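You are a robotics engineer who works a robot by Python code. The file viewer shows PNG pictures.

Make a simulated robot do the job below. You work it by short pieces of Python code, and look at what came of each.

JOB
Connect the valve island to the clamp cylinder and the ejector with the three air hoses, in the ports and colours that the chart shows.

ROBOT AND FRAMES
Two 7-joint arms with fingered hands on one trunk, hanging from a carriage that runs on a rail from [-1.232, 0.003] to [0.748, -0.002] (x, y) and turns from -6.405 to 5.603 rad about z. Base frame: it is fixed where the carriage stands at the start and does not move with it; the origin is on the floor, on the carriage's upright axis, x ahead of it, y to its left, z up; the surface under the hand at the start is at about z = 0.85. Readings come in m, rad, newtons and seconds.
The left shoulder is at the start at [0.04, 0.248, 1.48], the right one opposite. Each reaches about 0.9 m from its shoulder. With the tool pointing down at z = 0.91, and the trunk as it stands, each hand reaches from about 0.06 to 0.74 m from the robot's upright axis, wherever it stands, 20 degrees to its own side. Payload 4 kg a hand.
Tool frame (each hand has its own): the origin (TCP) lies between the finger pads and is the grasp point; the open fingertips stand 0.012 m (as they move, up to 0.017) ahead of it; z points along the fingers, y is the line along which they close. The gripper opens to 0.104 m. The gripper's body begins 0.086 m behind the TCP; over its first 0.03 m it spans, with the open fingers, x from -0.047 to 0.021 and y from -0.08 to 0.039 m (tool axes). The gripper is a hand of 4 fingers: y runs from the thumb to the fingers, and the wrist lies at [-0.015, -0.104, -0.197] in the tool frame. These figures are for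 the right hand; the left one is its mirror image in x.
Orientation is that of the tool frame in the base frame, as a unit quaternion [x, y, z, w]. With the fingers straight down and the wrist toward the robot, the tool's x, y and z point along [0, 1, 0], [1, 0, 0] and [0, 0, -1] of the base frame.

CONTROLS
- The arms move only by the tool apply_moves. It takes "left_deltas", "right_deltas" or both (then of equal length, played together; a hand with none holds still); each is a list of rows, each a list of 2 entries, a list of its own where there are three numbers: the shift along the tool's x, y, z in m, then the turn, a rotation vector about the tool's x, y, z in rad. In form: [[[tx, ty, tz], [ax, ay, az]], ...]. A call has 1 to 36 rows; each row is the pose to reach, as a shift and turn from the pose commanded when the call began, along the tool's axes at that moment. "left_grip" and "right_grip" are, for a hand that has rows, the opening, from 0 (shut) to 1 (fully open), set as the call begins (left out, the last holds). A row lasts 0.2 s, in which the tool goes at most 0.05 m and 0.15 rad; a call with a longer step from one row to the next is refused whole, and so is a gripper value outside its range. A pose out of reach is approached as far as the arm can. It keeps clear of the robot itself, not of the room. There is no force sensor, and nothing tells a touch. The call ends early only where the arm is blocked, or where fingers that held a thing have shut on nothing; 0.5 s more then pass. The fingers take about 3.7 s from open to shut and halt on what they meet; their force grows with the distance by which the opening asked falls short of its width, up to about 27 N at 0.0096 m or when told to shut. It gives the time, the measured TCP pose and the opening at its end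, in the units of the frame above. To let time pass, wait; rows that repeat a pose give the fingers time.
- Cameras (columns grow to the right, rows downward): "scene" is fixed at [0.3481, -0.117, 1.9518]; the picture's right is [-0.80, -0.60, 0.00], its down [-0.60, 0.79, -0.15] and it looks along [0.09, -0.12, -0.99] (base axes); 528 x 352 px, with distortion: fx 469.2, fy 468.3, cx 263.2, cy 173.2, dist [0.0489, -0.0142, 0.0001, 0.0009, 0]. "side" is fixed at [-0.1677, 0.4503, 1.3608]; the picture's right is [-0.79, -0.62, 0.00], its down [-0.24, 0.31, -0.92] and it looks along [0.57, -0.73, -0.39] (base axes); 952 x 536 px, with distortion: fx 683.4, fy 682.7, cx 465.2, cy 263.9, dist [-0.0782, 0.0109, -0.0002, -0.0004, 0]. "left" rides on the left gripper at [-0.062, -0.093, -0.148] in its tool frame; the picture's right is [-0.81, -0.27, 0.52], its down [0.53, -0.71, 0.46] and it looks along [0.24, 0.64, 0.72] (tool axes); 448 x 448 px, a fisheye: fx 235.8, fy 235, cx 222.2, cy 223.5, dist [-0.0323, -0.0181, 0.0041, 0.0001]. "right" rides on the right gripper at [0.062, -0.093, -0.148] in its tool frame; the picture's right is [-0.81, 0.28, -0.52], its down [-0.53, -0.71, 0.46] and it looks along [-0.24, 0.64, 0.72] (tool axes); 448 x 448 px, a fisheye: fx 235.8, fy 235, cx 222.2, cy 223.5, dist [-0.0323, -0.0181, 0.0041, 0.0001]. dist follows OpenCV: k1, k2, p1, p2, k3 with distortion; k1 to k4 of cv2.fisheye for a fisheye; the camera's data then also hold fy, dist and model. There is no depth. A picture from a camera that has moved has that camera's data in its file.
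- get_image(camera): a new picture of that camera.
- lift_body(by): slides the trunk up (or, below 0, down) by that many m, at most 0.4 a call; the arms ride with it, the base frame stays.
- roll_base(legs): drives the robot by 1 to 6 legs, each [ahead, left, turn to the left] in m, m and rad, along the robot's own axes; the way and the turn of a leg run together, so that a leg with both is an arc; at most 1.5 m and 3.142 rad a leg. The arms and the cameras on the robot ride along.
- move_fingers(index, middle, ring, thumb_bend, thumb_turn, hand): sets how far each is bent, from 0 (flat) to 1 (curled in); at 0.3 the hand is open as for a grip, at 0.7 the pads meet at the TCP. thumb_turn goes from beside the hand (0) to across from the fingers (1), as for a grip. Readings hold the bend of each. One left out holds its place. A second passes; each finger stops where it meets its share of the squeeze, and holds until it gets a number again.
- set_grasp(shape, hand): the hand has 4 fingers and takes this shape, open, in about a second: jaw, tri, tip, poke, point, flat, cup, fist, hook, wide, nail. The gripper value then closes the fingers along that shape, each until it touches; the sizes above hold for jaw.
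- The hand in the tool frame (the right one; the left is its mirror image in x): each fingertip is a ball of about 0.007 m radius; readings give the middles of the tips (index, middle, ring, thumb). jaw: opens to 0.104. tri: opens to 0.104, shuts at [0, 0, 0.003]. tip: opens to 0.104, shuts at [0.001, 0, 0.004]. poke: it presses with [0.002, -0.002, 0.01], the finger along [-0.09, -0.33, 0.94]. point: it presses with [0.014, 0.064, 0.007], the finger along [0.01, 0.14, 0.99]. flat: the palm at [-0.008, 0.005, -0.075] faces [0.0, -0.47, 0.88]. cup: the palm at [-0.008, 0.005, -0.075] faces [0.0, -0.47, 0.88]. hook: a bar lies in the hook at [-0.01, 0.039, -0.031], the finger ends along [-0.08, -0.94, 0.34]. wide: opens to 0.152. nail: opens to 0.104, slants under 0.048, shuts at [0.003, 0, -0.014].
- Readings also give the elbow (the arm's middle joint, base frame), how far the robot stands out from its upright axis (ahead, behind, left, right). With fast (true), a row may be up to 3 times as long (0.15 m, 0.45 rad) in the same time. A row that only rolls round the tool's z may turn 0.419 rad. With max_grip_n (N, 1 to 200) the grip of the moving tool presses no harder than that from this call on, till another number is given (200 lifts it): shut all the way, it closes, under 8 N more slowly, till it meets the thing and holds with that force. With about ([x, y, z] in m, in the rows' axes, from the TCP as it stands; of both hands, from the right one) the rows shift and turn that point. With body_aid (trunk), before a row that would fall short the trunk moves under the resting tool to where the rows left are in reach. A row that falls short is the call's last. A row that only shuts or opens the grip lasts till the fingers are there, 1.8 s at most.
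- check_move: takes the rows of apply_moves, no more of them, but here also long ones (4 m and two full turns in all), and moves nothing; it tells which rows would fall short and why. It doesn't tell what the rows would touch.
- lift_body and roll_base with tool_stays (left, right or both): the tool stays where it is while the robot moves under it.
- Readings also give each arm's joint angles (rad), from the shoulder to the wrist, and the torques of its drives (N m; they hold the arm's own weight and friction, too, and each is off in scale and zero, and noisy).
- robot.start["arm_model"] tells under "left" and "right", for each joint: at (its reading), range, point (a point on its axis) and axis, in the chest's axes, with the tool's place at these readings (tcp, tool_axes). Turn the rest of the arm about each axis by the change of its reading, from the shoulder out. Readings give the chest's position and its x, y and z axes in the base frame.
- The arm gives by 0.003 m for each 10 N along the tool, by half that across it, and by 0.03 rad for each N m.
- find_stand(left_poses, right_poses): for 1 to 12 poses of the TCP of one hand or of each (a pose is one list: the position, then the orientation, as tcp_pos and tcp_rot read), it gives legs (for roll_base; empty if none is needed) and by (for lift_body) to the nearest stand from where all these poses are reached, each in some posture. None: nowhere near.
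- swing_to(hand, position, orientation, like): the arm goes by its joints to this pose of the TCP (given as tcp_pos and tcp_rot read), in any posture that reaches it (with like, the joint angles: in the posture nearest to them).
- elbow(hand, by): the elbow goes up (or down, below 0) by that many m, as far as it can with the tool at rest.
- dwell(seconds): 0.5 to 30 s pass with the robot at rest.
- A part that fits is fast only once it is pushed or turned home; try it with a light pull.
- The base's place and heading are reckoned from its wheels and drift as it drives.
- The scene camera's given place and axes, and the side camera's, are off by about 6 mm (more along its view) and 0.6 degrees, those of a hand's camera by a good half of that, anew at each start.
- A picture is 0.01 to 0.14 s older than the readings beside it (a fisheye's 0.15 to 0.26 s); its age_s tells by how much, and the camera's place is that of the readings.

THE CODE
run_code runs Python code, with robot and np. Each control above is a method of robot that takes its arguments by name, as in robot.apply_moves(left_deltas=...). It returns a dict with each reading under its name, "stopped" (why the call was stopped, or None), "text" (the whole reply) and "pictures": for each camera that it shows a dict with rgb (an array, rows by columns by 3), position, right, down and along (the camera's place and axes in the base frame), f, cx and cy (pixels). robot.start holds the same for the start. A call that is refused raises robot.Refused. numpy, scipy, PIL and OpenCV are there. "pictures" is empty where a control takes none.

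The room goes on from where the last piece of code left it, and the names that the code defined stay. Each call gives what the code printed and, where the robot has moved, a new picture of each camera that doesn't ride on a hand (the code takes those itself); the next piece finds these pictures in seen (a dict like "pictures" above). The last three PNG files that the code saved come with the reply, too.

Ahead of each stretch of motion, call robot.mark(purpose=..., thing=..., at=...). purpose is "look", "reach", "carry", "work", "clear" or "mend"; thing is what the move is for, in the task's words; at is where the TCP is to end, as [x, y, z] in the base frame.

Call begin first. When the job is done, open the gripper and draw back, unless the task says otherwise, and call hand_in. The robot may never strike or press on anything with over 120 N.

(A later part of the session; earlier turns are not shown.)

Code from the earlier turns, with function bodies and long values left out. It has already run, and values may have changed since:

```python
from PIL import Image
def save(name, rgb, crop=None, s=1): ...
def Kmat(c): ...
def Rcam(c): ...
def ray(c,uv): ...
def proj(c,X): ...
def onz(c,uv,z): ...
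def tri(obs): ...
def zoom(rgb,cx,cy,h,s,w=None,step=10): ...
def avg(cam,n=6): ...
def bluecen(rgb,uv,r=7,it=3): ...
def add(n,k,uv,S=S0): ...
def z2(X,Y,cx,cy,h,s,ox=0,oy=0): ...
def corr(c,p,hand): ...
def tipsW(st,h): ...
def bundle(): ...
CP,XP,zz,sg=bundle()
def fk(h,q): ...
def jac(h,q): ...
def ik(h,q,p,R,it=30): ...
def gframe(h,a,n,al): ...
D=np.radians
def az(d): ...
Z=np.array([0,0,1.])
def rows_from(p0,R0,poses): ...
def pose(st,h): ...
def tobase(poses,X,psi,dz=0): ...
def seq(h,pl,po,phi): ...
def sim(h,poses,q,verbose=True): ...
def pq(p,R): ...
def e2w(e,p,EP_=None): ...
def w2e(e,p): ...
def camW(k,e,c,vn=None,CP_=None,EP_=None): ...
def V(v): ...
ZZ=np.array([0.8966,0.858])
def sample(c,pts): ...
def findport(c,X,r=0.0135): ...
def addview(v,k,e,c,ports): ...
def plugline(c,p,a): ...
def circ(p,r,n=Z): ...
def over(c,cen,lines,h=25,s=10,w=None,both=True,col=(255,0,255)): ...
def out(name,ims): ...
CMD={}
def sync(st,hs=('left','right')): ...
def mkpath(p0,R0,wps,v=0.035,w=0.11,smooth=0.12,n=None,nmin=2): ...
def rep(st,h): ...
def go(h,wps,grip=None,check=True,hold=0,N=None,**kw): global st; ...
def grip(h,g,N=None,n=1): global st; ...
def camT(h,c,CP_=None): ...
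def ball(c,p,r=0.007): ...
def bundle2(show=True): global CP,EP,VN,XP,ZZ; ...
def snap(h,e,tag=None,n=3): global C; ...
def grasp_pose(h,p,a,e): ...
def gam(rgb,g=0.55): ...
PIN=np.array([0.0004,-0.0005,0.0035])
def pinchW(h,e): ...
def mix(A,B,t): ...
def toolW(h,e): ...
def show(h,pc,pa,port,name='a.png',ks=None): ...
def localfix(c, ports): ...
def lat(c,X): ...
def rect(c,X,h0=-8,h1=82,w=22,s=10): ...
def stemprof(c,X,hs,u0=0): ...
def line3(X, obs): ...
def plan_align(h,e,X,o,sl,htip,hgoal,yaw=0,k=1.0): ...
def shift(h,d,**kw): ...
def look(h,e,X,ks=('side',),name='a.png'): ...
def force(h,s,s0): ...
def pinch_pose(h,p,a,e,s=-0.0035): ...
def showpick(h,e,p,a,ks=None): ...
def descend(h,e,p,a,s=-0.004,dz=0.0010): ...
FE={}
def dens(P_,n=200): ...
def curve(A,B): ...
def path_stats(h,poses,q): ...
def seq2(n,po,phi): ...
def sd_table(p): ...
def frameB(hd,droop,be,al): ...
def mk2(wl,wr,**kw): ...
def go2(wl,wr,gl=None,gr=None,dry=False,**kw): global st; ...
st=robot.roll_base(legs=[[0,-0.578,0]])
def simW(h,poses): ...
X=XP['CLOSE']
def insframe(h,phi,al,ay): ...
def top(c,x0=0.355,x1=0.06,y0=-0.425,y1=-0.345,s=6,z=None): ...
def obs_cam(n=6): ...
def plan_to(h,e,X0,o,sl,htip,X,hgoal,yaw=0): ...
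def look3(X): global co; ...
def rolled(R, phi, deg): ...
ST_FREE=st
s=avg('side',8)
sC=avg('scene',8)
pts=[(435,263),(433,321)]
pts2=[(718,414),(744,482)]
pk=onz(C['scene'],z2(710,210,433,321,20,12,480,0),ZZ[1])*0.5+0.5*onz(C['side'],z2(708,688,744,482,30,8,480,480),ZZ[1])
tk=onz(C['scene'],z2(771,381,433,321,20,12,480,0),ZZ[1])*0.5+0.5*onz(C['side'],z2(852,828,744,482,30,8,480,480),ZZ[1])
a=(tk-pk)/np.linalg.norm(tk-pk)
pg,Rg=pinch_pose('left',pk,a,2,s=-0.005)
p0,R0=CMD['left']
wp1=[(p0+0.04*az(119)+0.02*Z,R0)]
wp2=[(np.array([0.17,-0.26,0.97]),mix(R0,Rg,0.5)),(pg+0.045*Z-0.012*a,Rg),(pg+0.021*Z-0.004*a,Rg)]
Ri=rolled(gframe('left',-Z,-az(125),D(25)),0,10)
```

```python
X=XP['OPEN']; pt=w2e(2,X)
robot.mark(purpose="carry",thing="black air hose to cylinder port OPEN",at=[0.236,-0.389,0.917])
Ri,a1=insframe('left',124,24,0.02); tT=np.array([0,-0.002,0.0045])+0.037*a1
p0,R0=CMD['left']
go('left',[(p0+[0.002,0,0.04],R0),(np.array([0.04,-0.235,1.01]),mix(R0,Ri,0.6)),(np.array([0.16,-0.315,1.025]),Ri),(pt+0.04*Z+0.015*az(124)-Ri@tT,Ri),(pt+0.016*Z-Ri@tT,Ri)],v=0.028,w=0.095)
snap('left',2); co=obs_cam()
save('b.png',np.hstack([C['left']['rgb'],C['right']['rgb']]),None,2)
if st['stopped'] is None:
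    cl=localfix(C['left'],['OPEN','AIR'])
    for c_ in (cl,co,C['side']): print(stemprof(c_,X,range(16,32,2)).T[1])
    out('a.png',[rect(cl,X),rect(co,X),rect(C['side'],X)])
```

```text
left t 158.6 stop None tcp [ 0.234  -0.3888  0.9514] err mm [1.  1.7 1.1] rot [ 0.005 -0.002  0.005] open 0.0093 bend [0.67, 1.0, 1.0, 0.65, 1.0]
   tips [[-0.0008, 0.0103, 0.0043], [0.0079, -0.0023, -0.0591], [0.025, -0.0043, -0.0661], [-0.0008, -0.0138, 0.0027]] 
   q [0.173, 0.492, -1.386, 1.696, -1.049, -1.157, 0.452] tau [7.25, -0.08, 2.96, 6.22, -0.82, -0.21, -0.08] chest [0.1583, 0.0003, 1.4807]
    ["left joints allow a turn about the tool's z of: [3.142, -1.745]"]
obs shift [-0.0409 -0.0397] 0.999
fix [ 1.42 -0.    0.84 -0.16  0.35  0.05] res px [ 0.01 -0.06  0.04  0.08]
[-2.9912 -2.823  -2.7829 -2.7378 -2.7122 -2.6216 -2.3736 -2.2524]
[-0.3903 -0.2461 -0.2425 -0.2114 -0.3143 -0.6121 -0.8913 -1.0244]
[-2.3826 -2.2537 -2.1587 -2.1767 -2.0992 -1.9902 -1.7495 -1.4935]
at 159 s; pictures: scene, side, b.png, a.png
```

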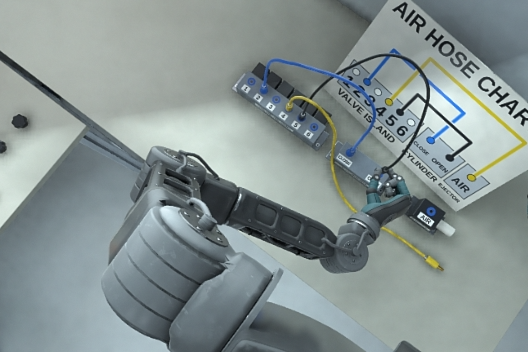

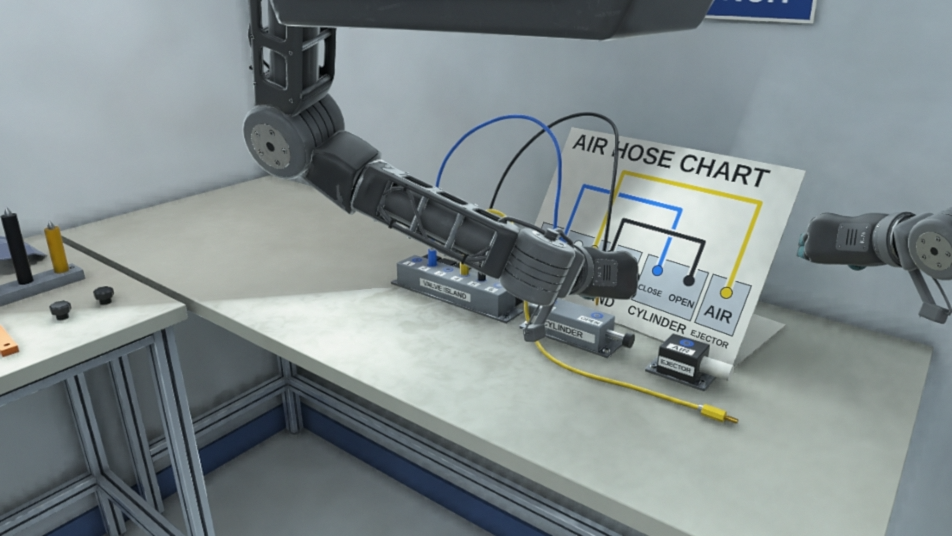

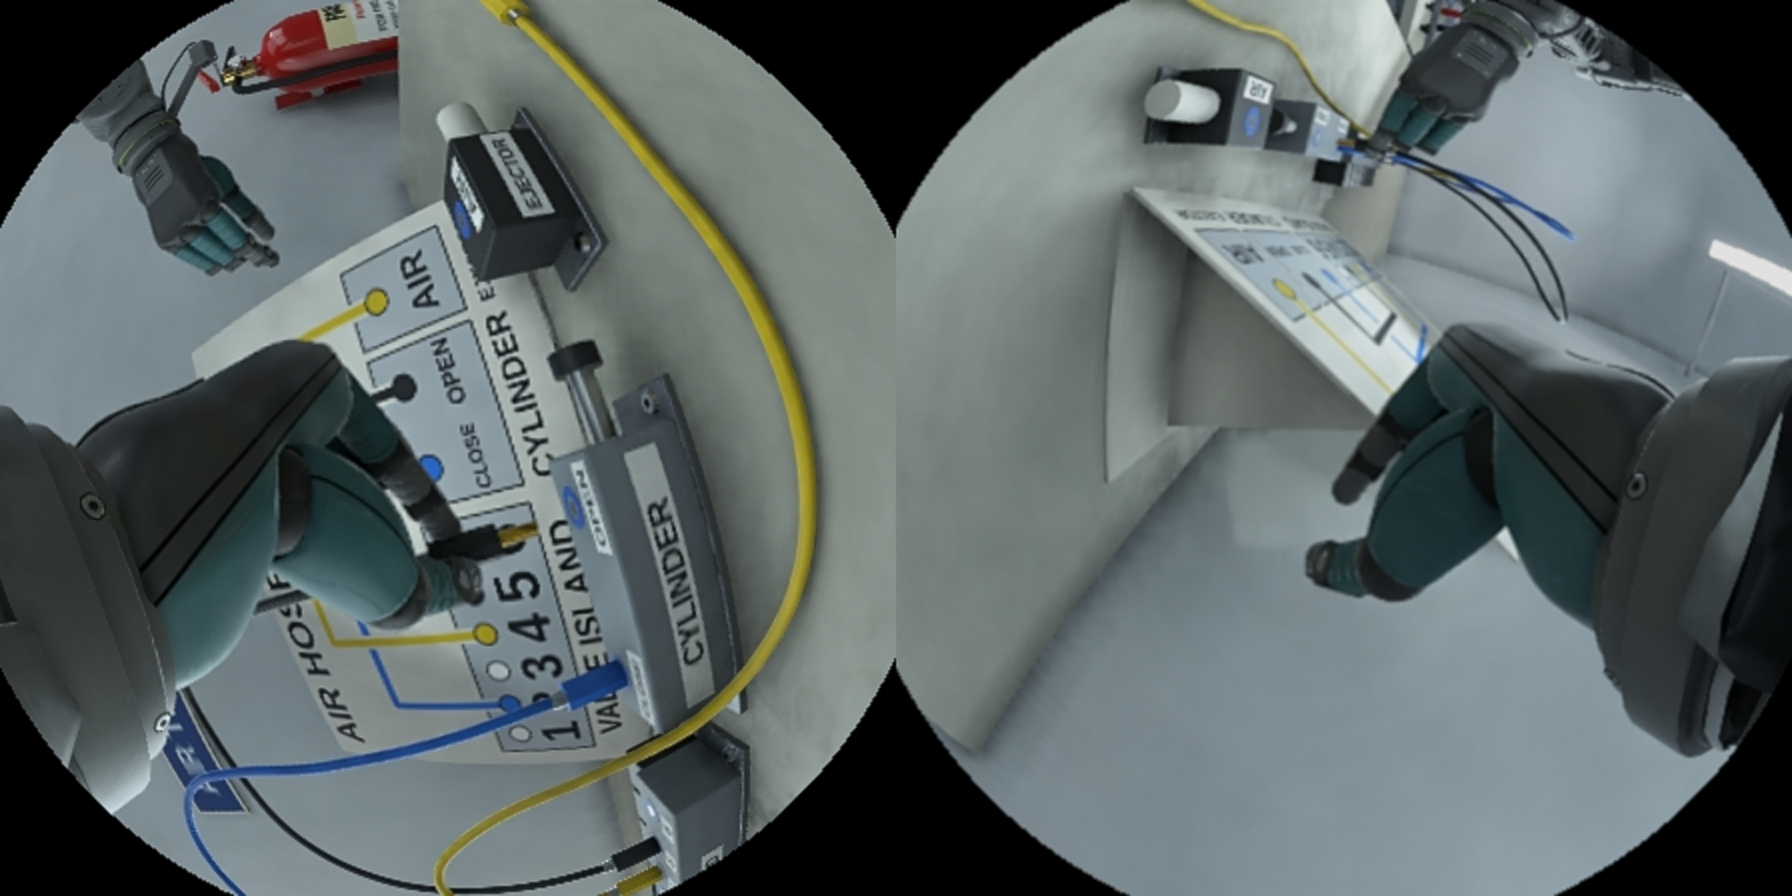

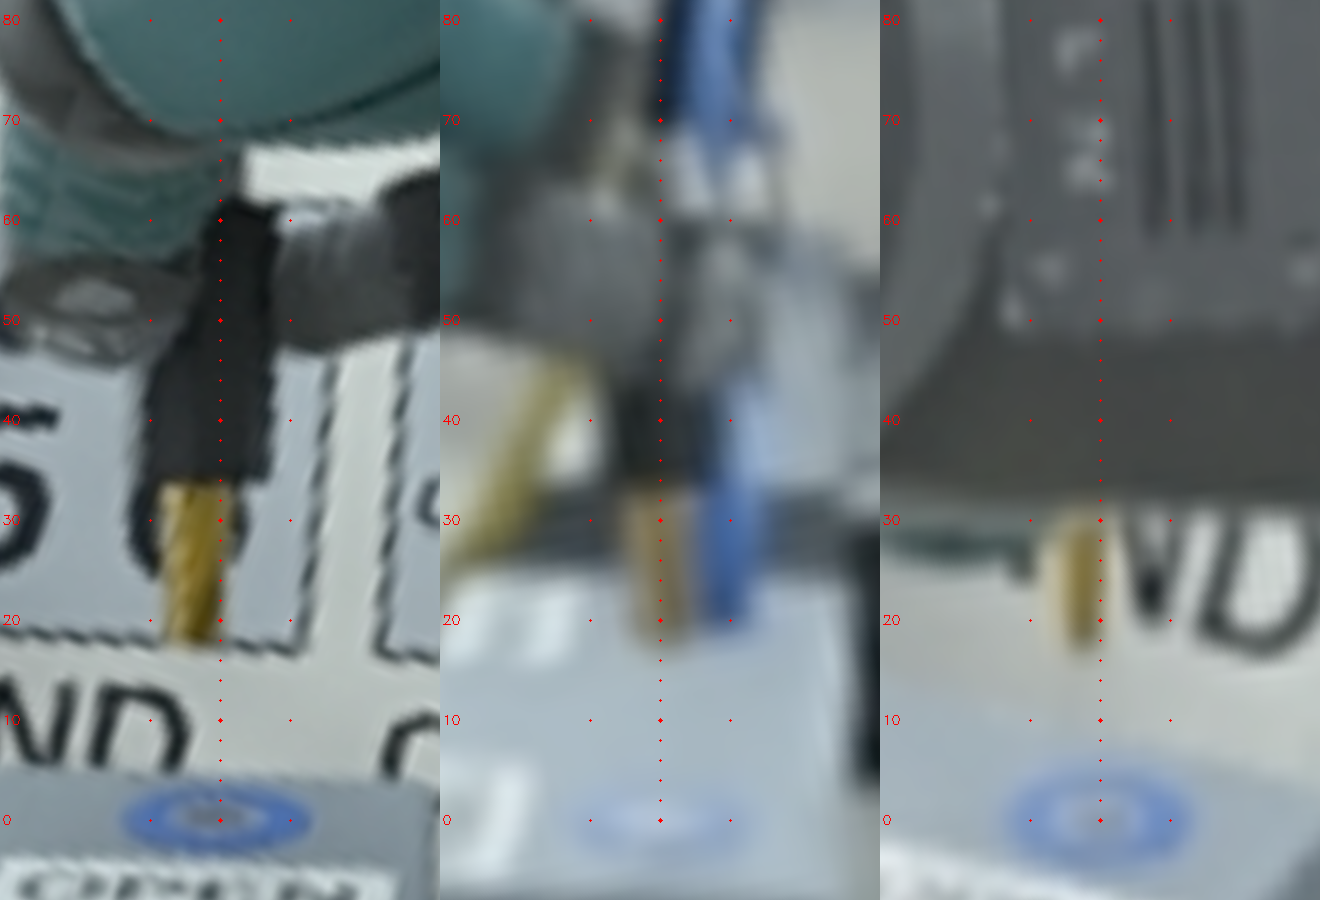

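```python
o,sl=line3(X,[(cl,-2.7,18,.2),(cl,-2.15,30,.2),(cl,-1.1,58,.5),(co,-0.15,20,.3),(co,1.0,70,.8),(C['side'],-2.25,18,.3),(C['side'],-1.8,28,.3)]); print(o,sl)
pn,Rn=plan_align('left',2,X,o,sl,17,3)
go('left',[(pn,Rn)],v=0.007); ST_FREE=st
snap('left',2); co=obs_cam(); cl=localfix(C['left'],['OPEN','AIR'])
for c_ in (cl,co,C['side']): print(stemprof(c_,X,range(4,18,2)).T[1])
out('a.png',[rect(cl,X),rect(co,X),rect(C['side'],X)])
```

```text
[3.2446 0.6339] [-0.0365 -0.0237]
tip off [ 2.6239  0.231  17.    ] tilt [-1.3566  2.0902  0.    ] tip in tool [-0.0329 -0.0016  0.0217] axis in tool [-0.9117 -0.0195  0.4103]
left t 160.1 stop None tcp [ 0.2324 -0.3878  0.9367] err mm [0.6 2.1 0.3] rot [ 0.001 -0.004  0.005] open 0.0094 bend [0.67, 1.0, 1.0, 0.65, 1.0]
   tips [[-0.0008, 0.0103, 0.0043], [0.0079, -0.0023, -0.0591], [0.025, -0.0043, -0.0661], [-0.0008, -0.0138, 0.0027]] 
   q [0.168, 0.473, -1.396, 1.628, -1.114, -1.141, 0.548] tau [6.7, -1.11, 2.66, 5.97, -0.97, -0.23, -0.06] chest [0.1583, 0.0003, 1.4807]
    ["left joints allow a turn about the tool's z of: [3.142, -1.571]"]
obs shift [-0.049  -0.0561] 0.999
fix [-0.6  -1.07  1.56  0.18 -0.26 -0.21] res px [-0.01 -0.09 -0.02  0.07]
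[-0.4483 -0.1768 -0.0209  0.0941  0.2294  0.3375  0.3274]
[1.2831 1.4185 1.2836 1.142  1.0161 0.9133 0.6891]
[ 0.4092  0.5706  0.6616  0.7486  0.6672 -1.3449 -7.8357]
at 161 s; pictures: scene, side, a.png
```

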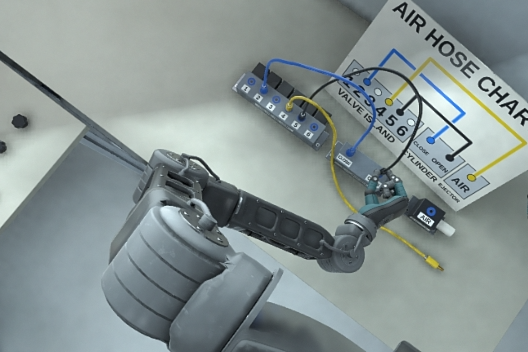

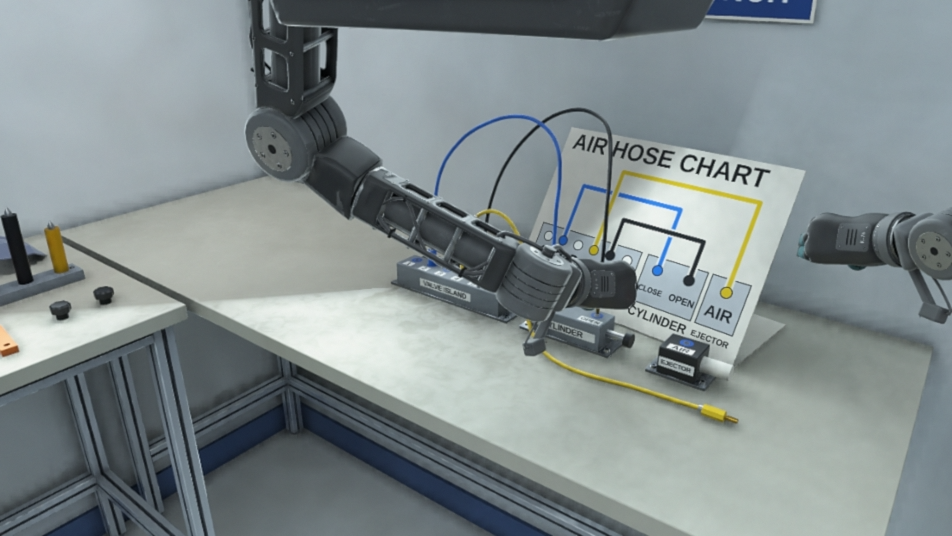

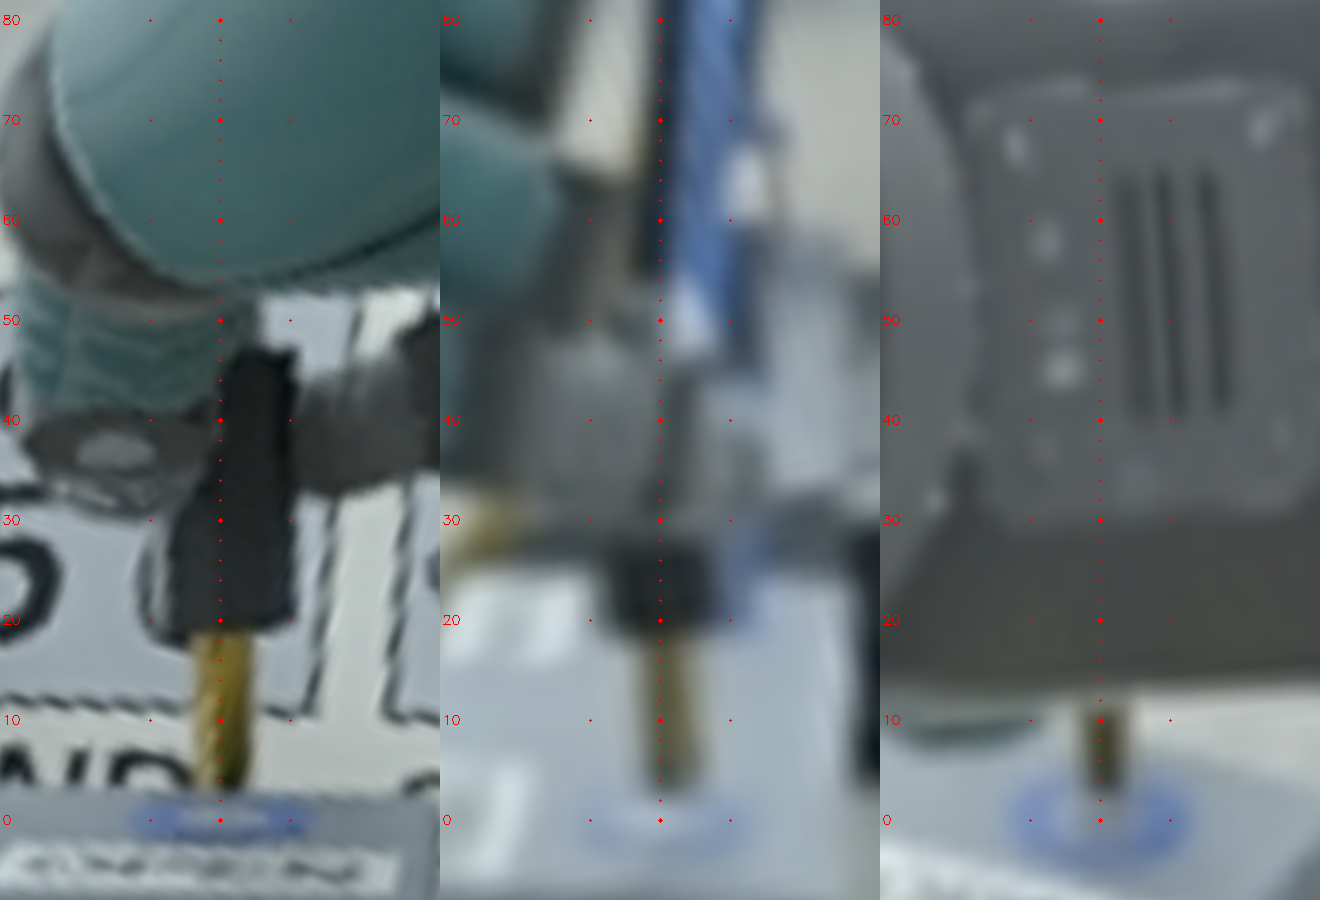

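```python
import inspect
p0,R0=CMD['left']
robot.mark(purpose="carry",thing="black hose plug into OPEN",at=(p0+np.array([0.1,1.1,-9.5])/1000).tolist())
go('left',[(p0+np.array([0.1,1.1,-1.2])/1000,R0),(p0+np.array([0.1,1.1,-9.5])/1000,R0)],v=0.003)
print(force('left',st,ST_FREE))
look3(X)
```

```text
left t 162.3 stop None tcp [ 0.2326 -0.3871  0.9278] err mm [0.7 1.7 0.9] rot [ 0.001 -0.004  0.005] open 0.0085 bend [0.66, 1.0, 1.0, 0.66, 1.0]
   tips [[-0.0006, 0.0107, 0.004], [0.0079, -0.0023, -0.0591], [0.025, -0.0043, -0.0661], [0.0004, -0.0128, 0.0015]] 
   q [0.164, 0.459, -1.4, 1.592, -1.133, -1.134, 0.576] tau [5.54, -0.22, 2.38, 4.69, -0.19, -0.26, 0.07] chest [0.1582, 0.0002, 1.4807]
    ["left joints allow a turn about the tool's z of: [3.142, -1.571]"]
[ 0.9426 -0.0773 -3.6336]
obs shift [ 0.0273 -0.2507] 0.998
at 163 s; pictures: scene, side, a.png
```

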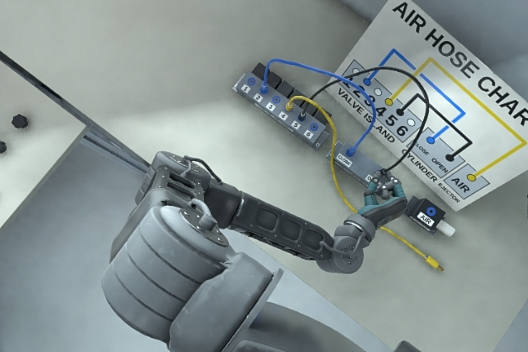

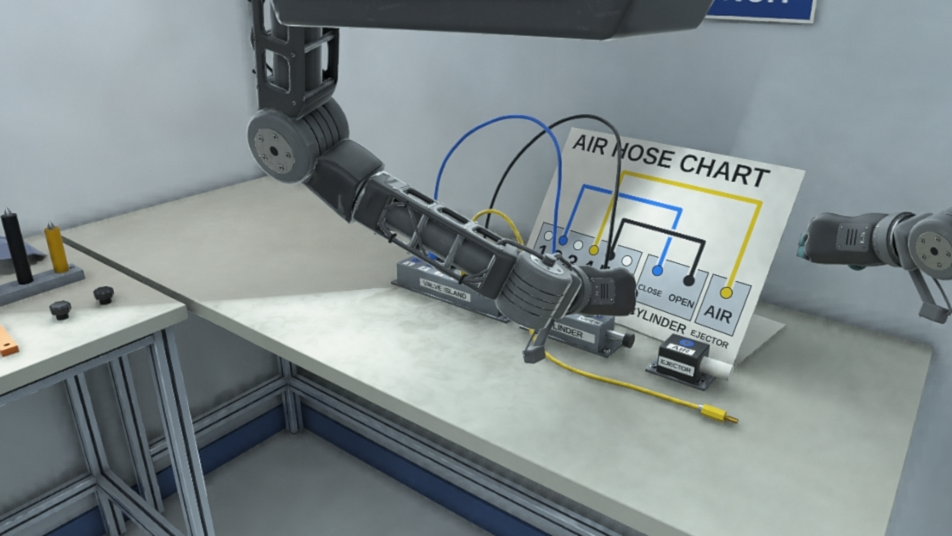

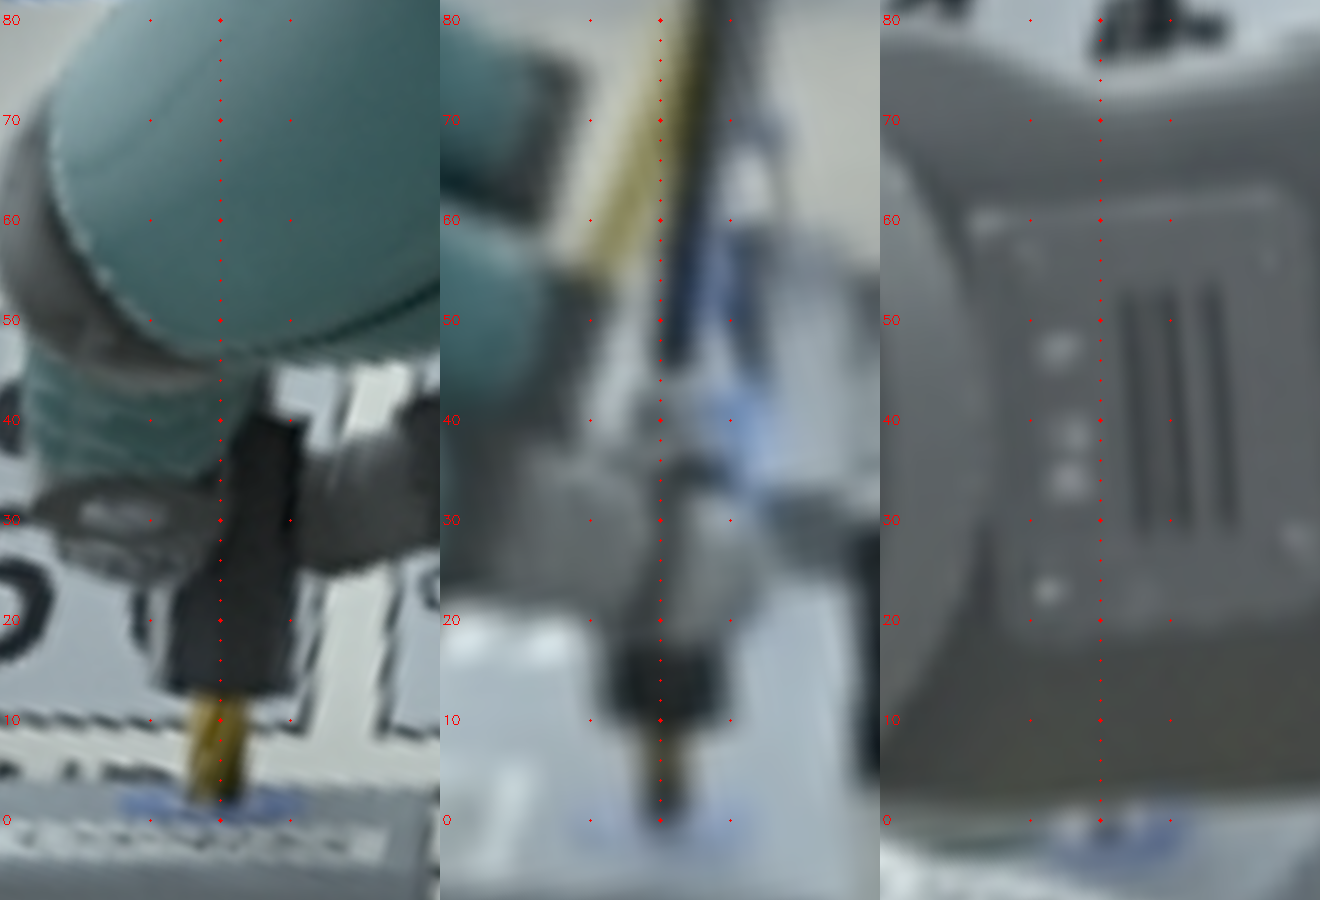

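```python
p0,R0=CMD['left']; PIN0=(p0.copy(),R0.copy())
robot.mark(purpose="work",thing="press the black hose plug home in OPEN",at=(p0+np.array([4.5,4.5,-23])/1000).tolist())
go('left',[(p0+np.array([0.6,0.3,-5])/1000,rolled(R0,0,1)),(p0+np.array([3.2,2.8,-16])/1000,rolled(R0,0,5))],grip=0,N=200,v=0.003)
print(force('left',st,ST_FREE))
look3(X)
```

```text
left t 165.0 stop None tcp [ 0.2334 -0.3851  0.9145] err mm [-1.7  0.9  3.6] rot [-0.002  0.001  0.   ] open 0.0051 bend [0.66, 1.0, 1.0, 0.66, 1.0]
   tips [[-0.0009, 0.0106, 0.0033], [0.0079, -0.0023, -0.0591], [0.025, -0.0043, -0.0661], [0.0, -0.0095, 0.001]] 
   q [0.159, 0.452, -1.417, 1.52, -1.241, -1.129, 0.745] tau [2.82, 2.87, 1.53, 1.65, 1.07, -0.04, 0.15] chest [0.158, -0.0001, 1.4807]
    ["left joints allow a turn about the tool's z of: [3.142, -1.396]"]
[ 3.4476  0.4299 -9.9957]
obs shift [ 0.2772 -0.4992] 0.998
at 165 s; pictures: scene, side, a.png
```

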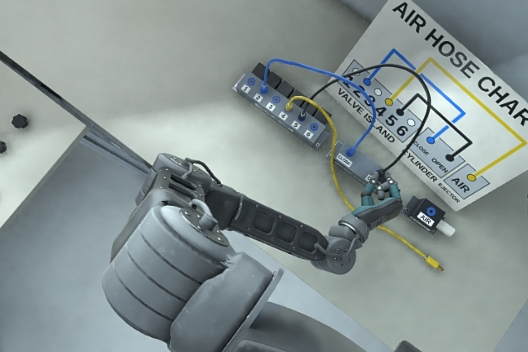

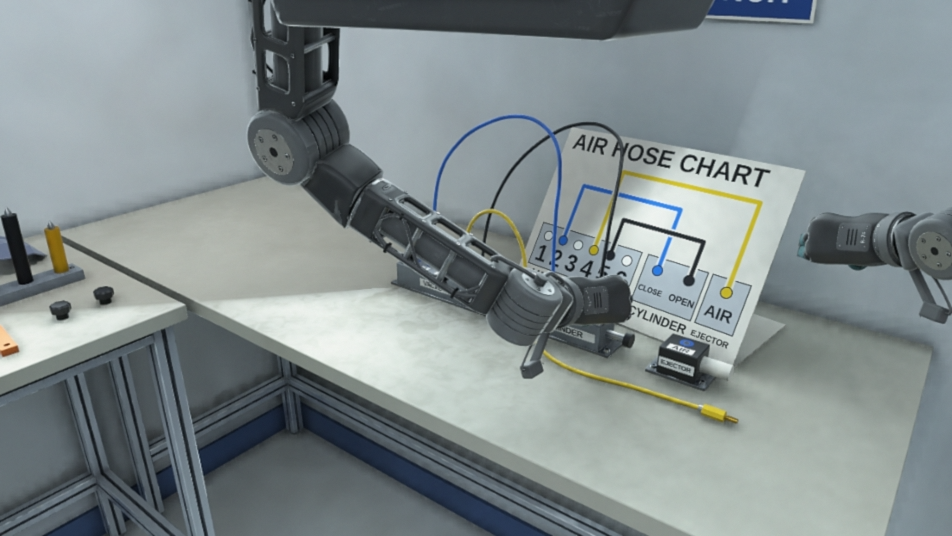

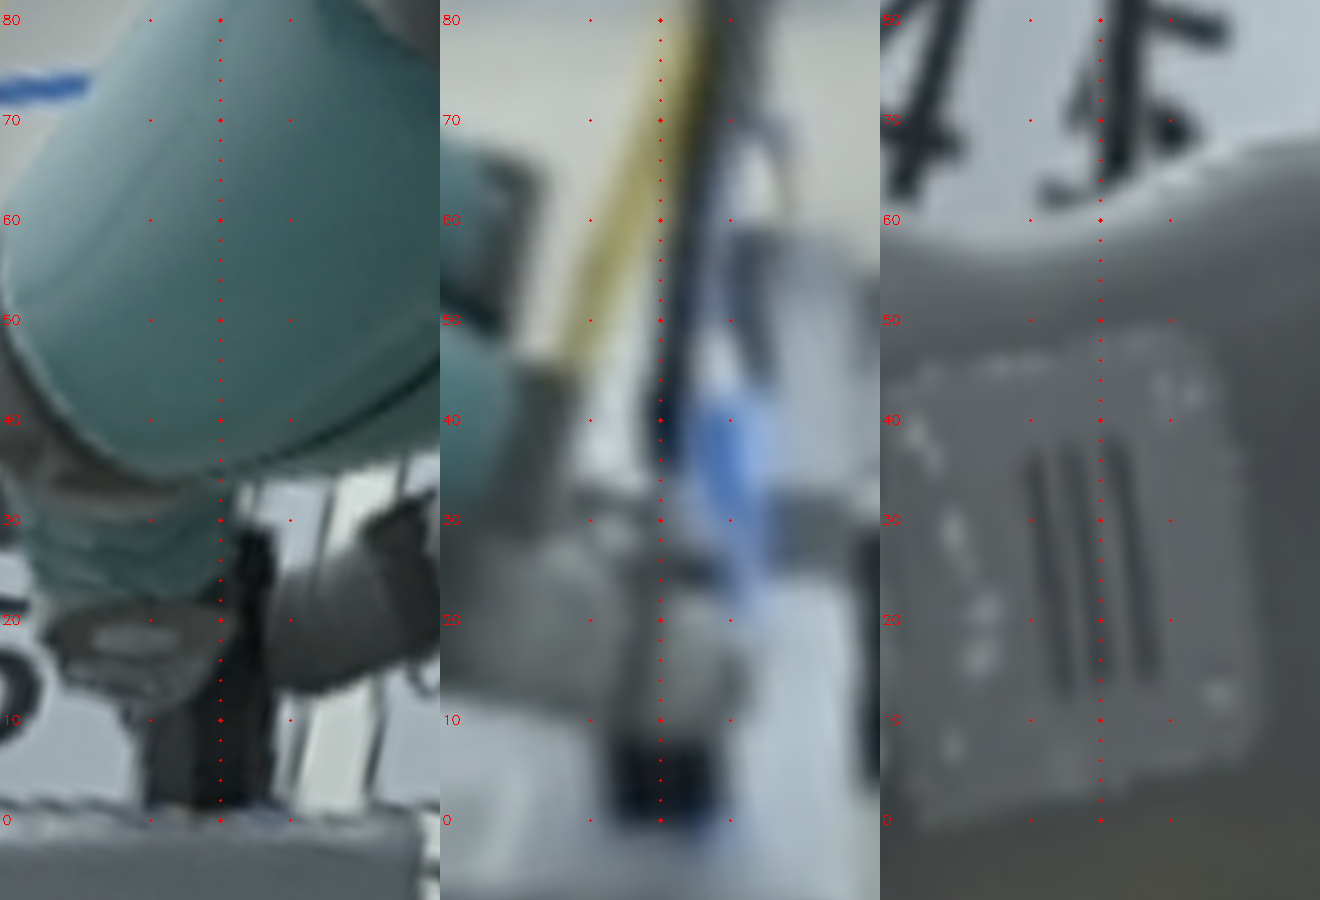

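```python
shift('left',[0.3,0.9,-4.5],v=0.003); print(force('left',st,ST_FREE))
snap('left',2); co=obs_cam(); A1=[rect(C['left'],X,h1=50),rect(co,X,h1=50)]
robot.mark(purpose="work",thing="light pull on the black hose plug in OPEN",at=(CMD['left'][0]+np.array([-2.2,-2.2,13])/1000).tolist())
shift('left',[-2.2,-2.2,12.5],v=0.005); print(force('left',st,ST_FREE))
snap('left',2); co=obs_cam(); out('a.png',A1+[rect(C['left'],X,h1=50),rect(co,X,h1=50)])
```

```text
left t 166.2 stop None tcp [ 0.2332 -0.3861  0.9141] err mm [-2.2 -1.   7.7] rot [-0.009  0.     0.002] open 0.0051 bend [0.66, 1.0, 1.0, 0.66, 1.0]
   tips [[-0.0009, 0.0106, 0.0033], [0.0079, -0.0023, -0.0591], [0.025, -0.0043, -0.0661], [0.0012, -0.0092, 0.0009]] 
   q [0.157, 0.445, -1.419, 1.504, -1.253, -1.131, 0.757] tau [-0.08, 2.62, 0.52, -0.47, 2.13, 0.47, 0.44] chest [0.1581, -0.0002, 1.4808]
    ["left joints allow a turn about the tool's z of: [3.142, -1.396]"]
[  3.0682   0.6904 -16.2769]
obs shift [ 0.174  -0.7448] 0.998
left t 167.7 stop None tcp [ 0.2336 -0.3852  0.918 ] err mm [ 0.4  2.1 -0.9] rot [ 0.006 -0.003  0.001] open 0.0048 bend [0.67, 1.0, 1.0, 0.66, 1.0]
   tips [[-0.0012, 0.0084, 0.0041], [0.0079, -0.0023, -0.0591], [0.025, -0.0043, -0.0661], [-0.0031, -0.0108, 0.0022]] 
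   q [0.157, 0.456, -1.41, 1.534, -1.229, -1.122, 0.728] tau [8.8, 0.05, 3.97, 7.78, -1.75, -1.39, -0.27] chest [0.1581, 0.0004, 1.4805]
    ["left joints allow a turn about the tool's z of: [3.142, -1.396]"]
[2.9965 1.3782 6.8146]
obs shift [-0.0762  0.1484] 0.999
at 168 s; pictures: scene, side, a.png
```

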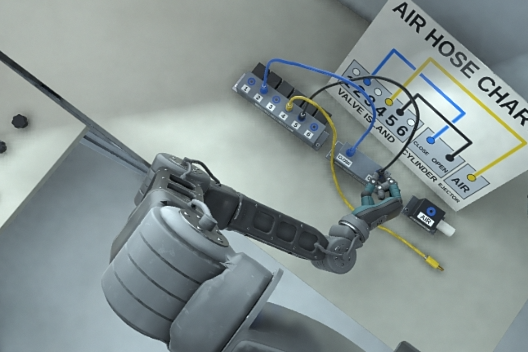

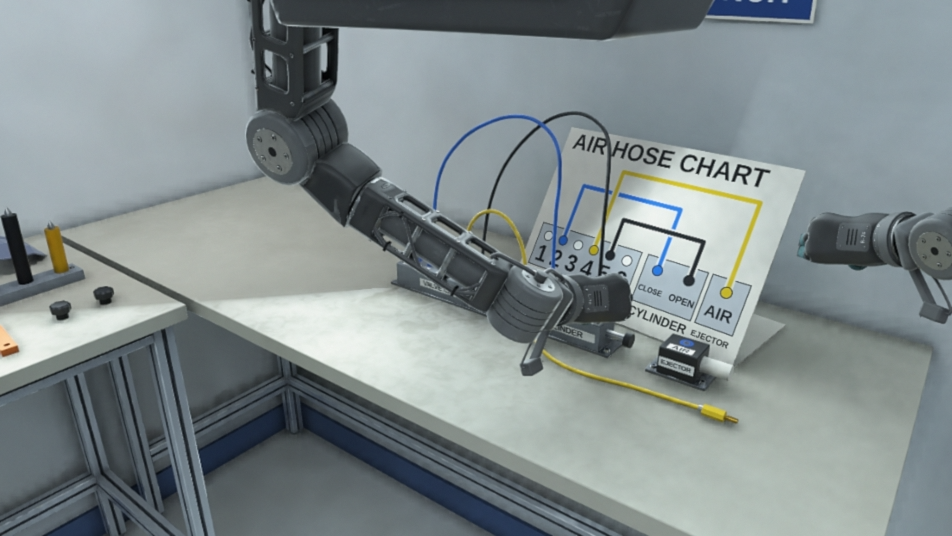

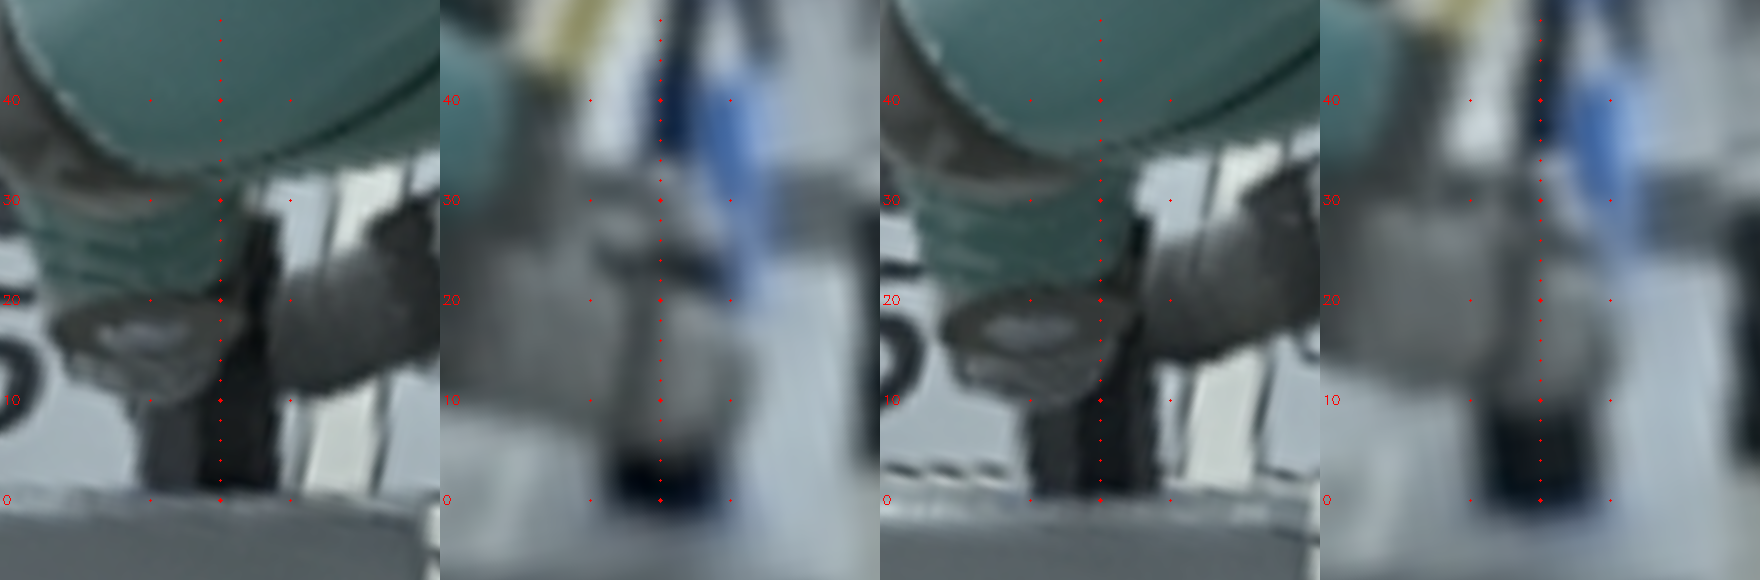

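```python
print(FE, PIN)
p=XP['pY3']; a=FE['Y'][1]*[1,1,0]; a/=np.linalg.norm(a)
out('a.png',[over(C[k],p,plugline(C[k],p,a),hh,s,w=hh*4//3) for k,hh,s in [('scene',24,10),('side',30,8)]])
out('b.png',[C['left']['rgb'],C['right']['rgb']])
```

```text
{'B': (array([ 0.1808, -0.0786,  0.8498]), array([-0.4158,  0.894 , -0.1667])), 'Y': (array([ 0.023 , -0.3078,  0.8574]), array([-0.9998, -0.0161, -0.0079])), 'K': (array([-0.0444, -0.2052,  0.8563]), array([-0.8016,  0.5968,  0.0361]))} [ 0.0004 -0.0005  0.0035]
at 168 s; pictures: a.png, b.png
```

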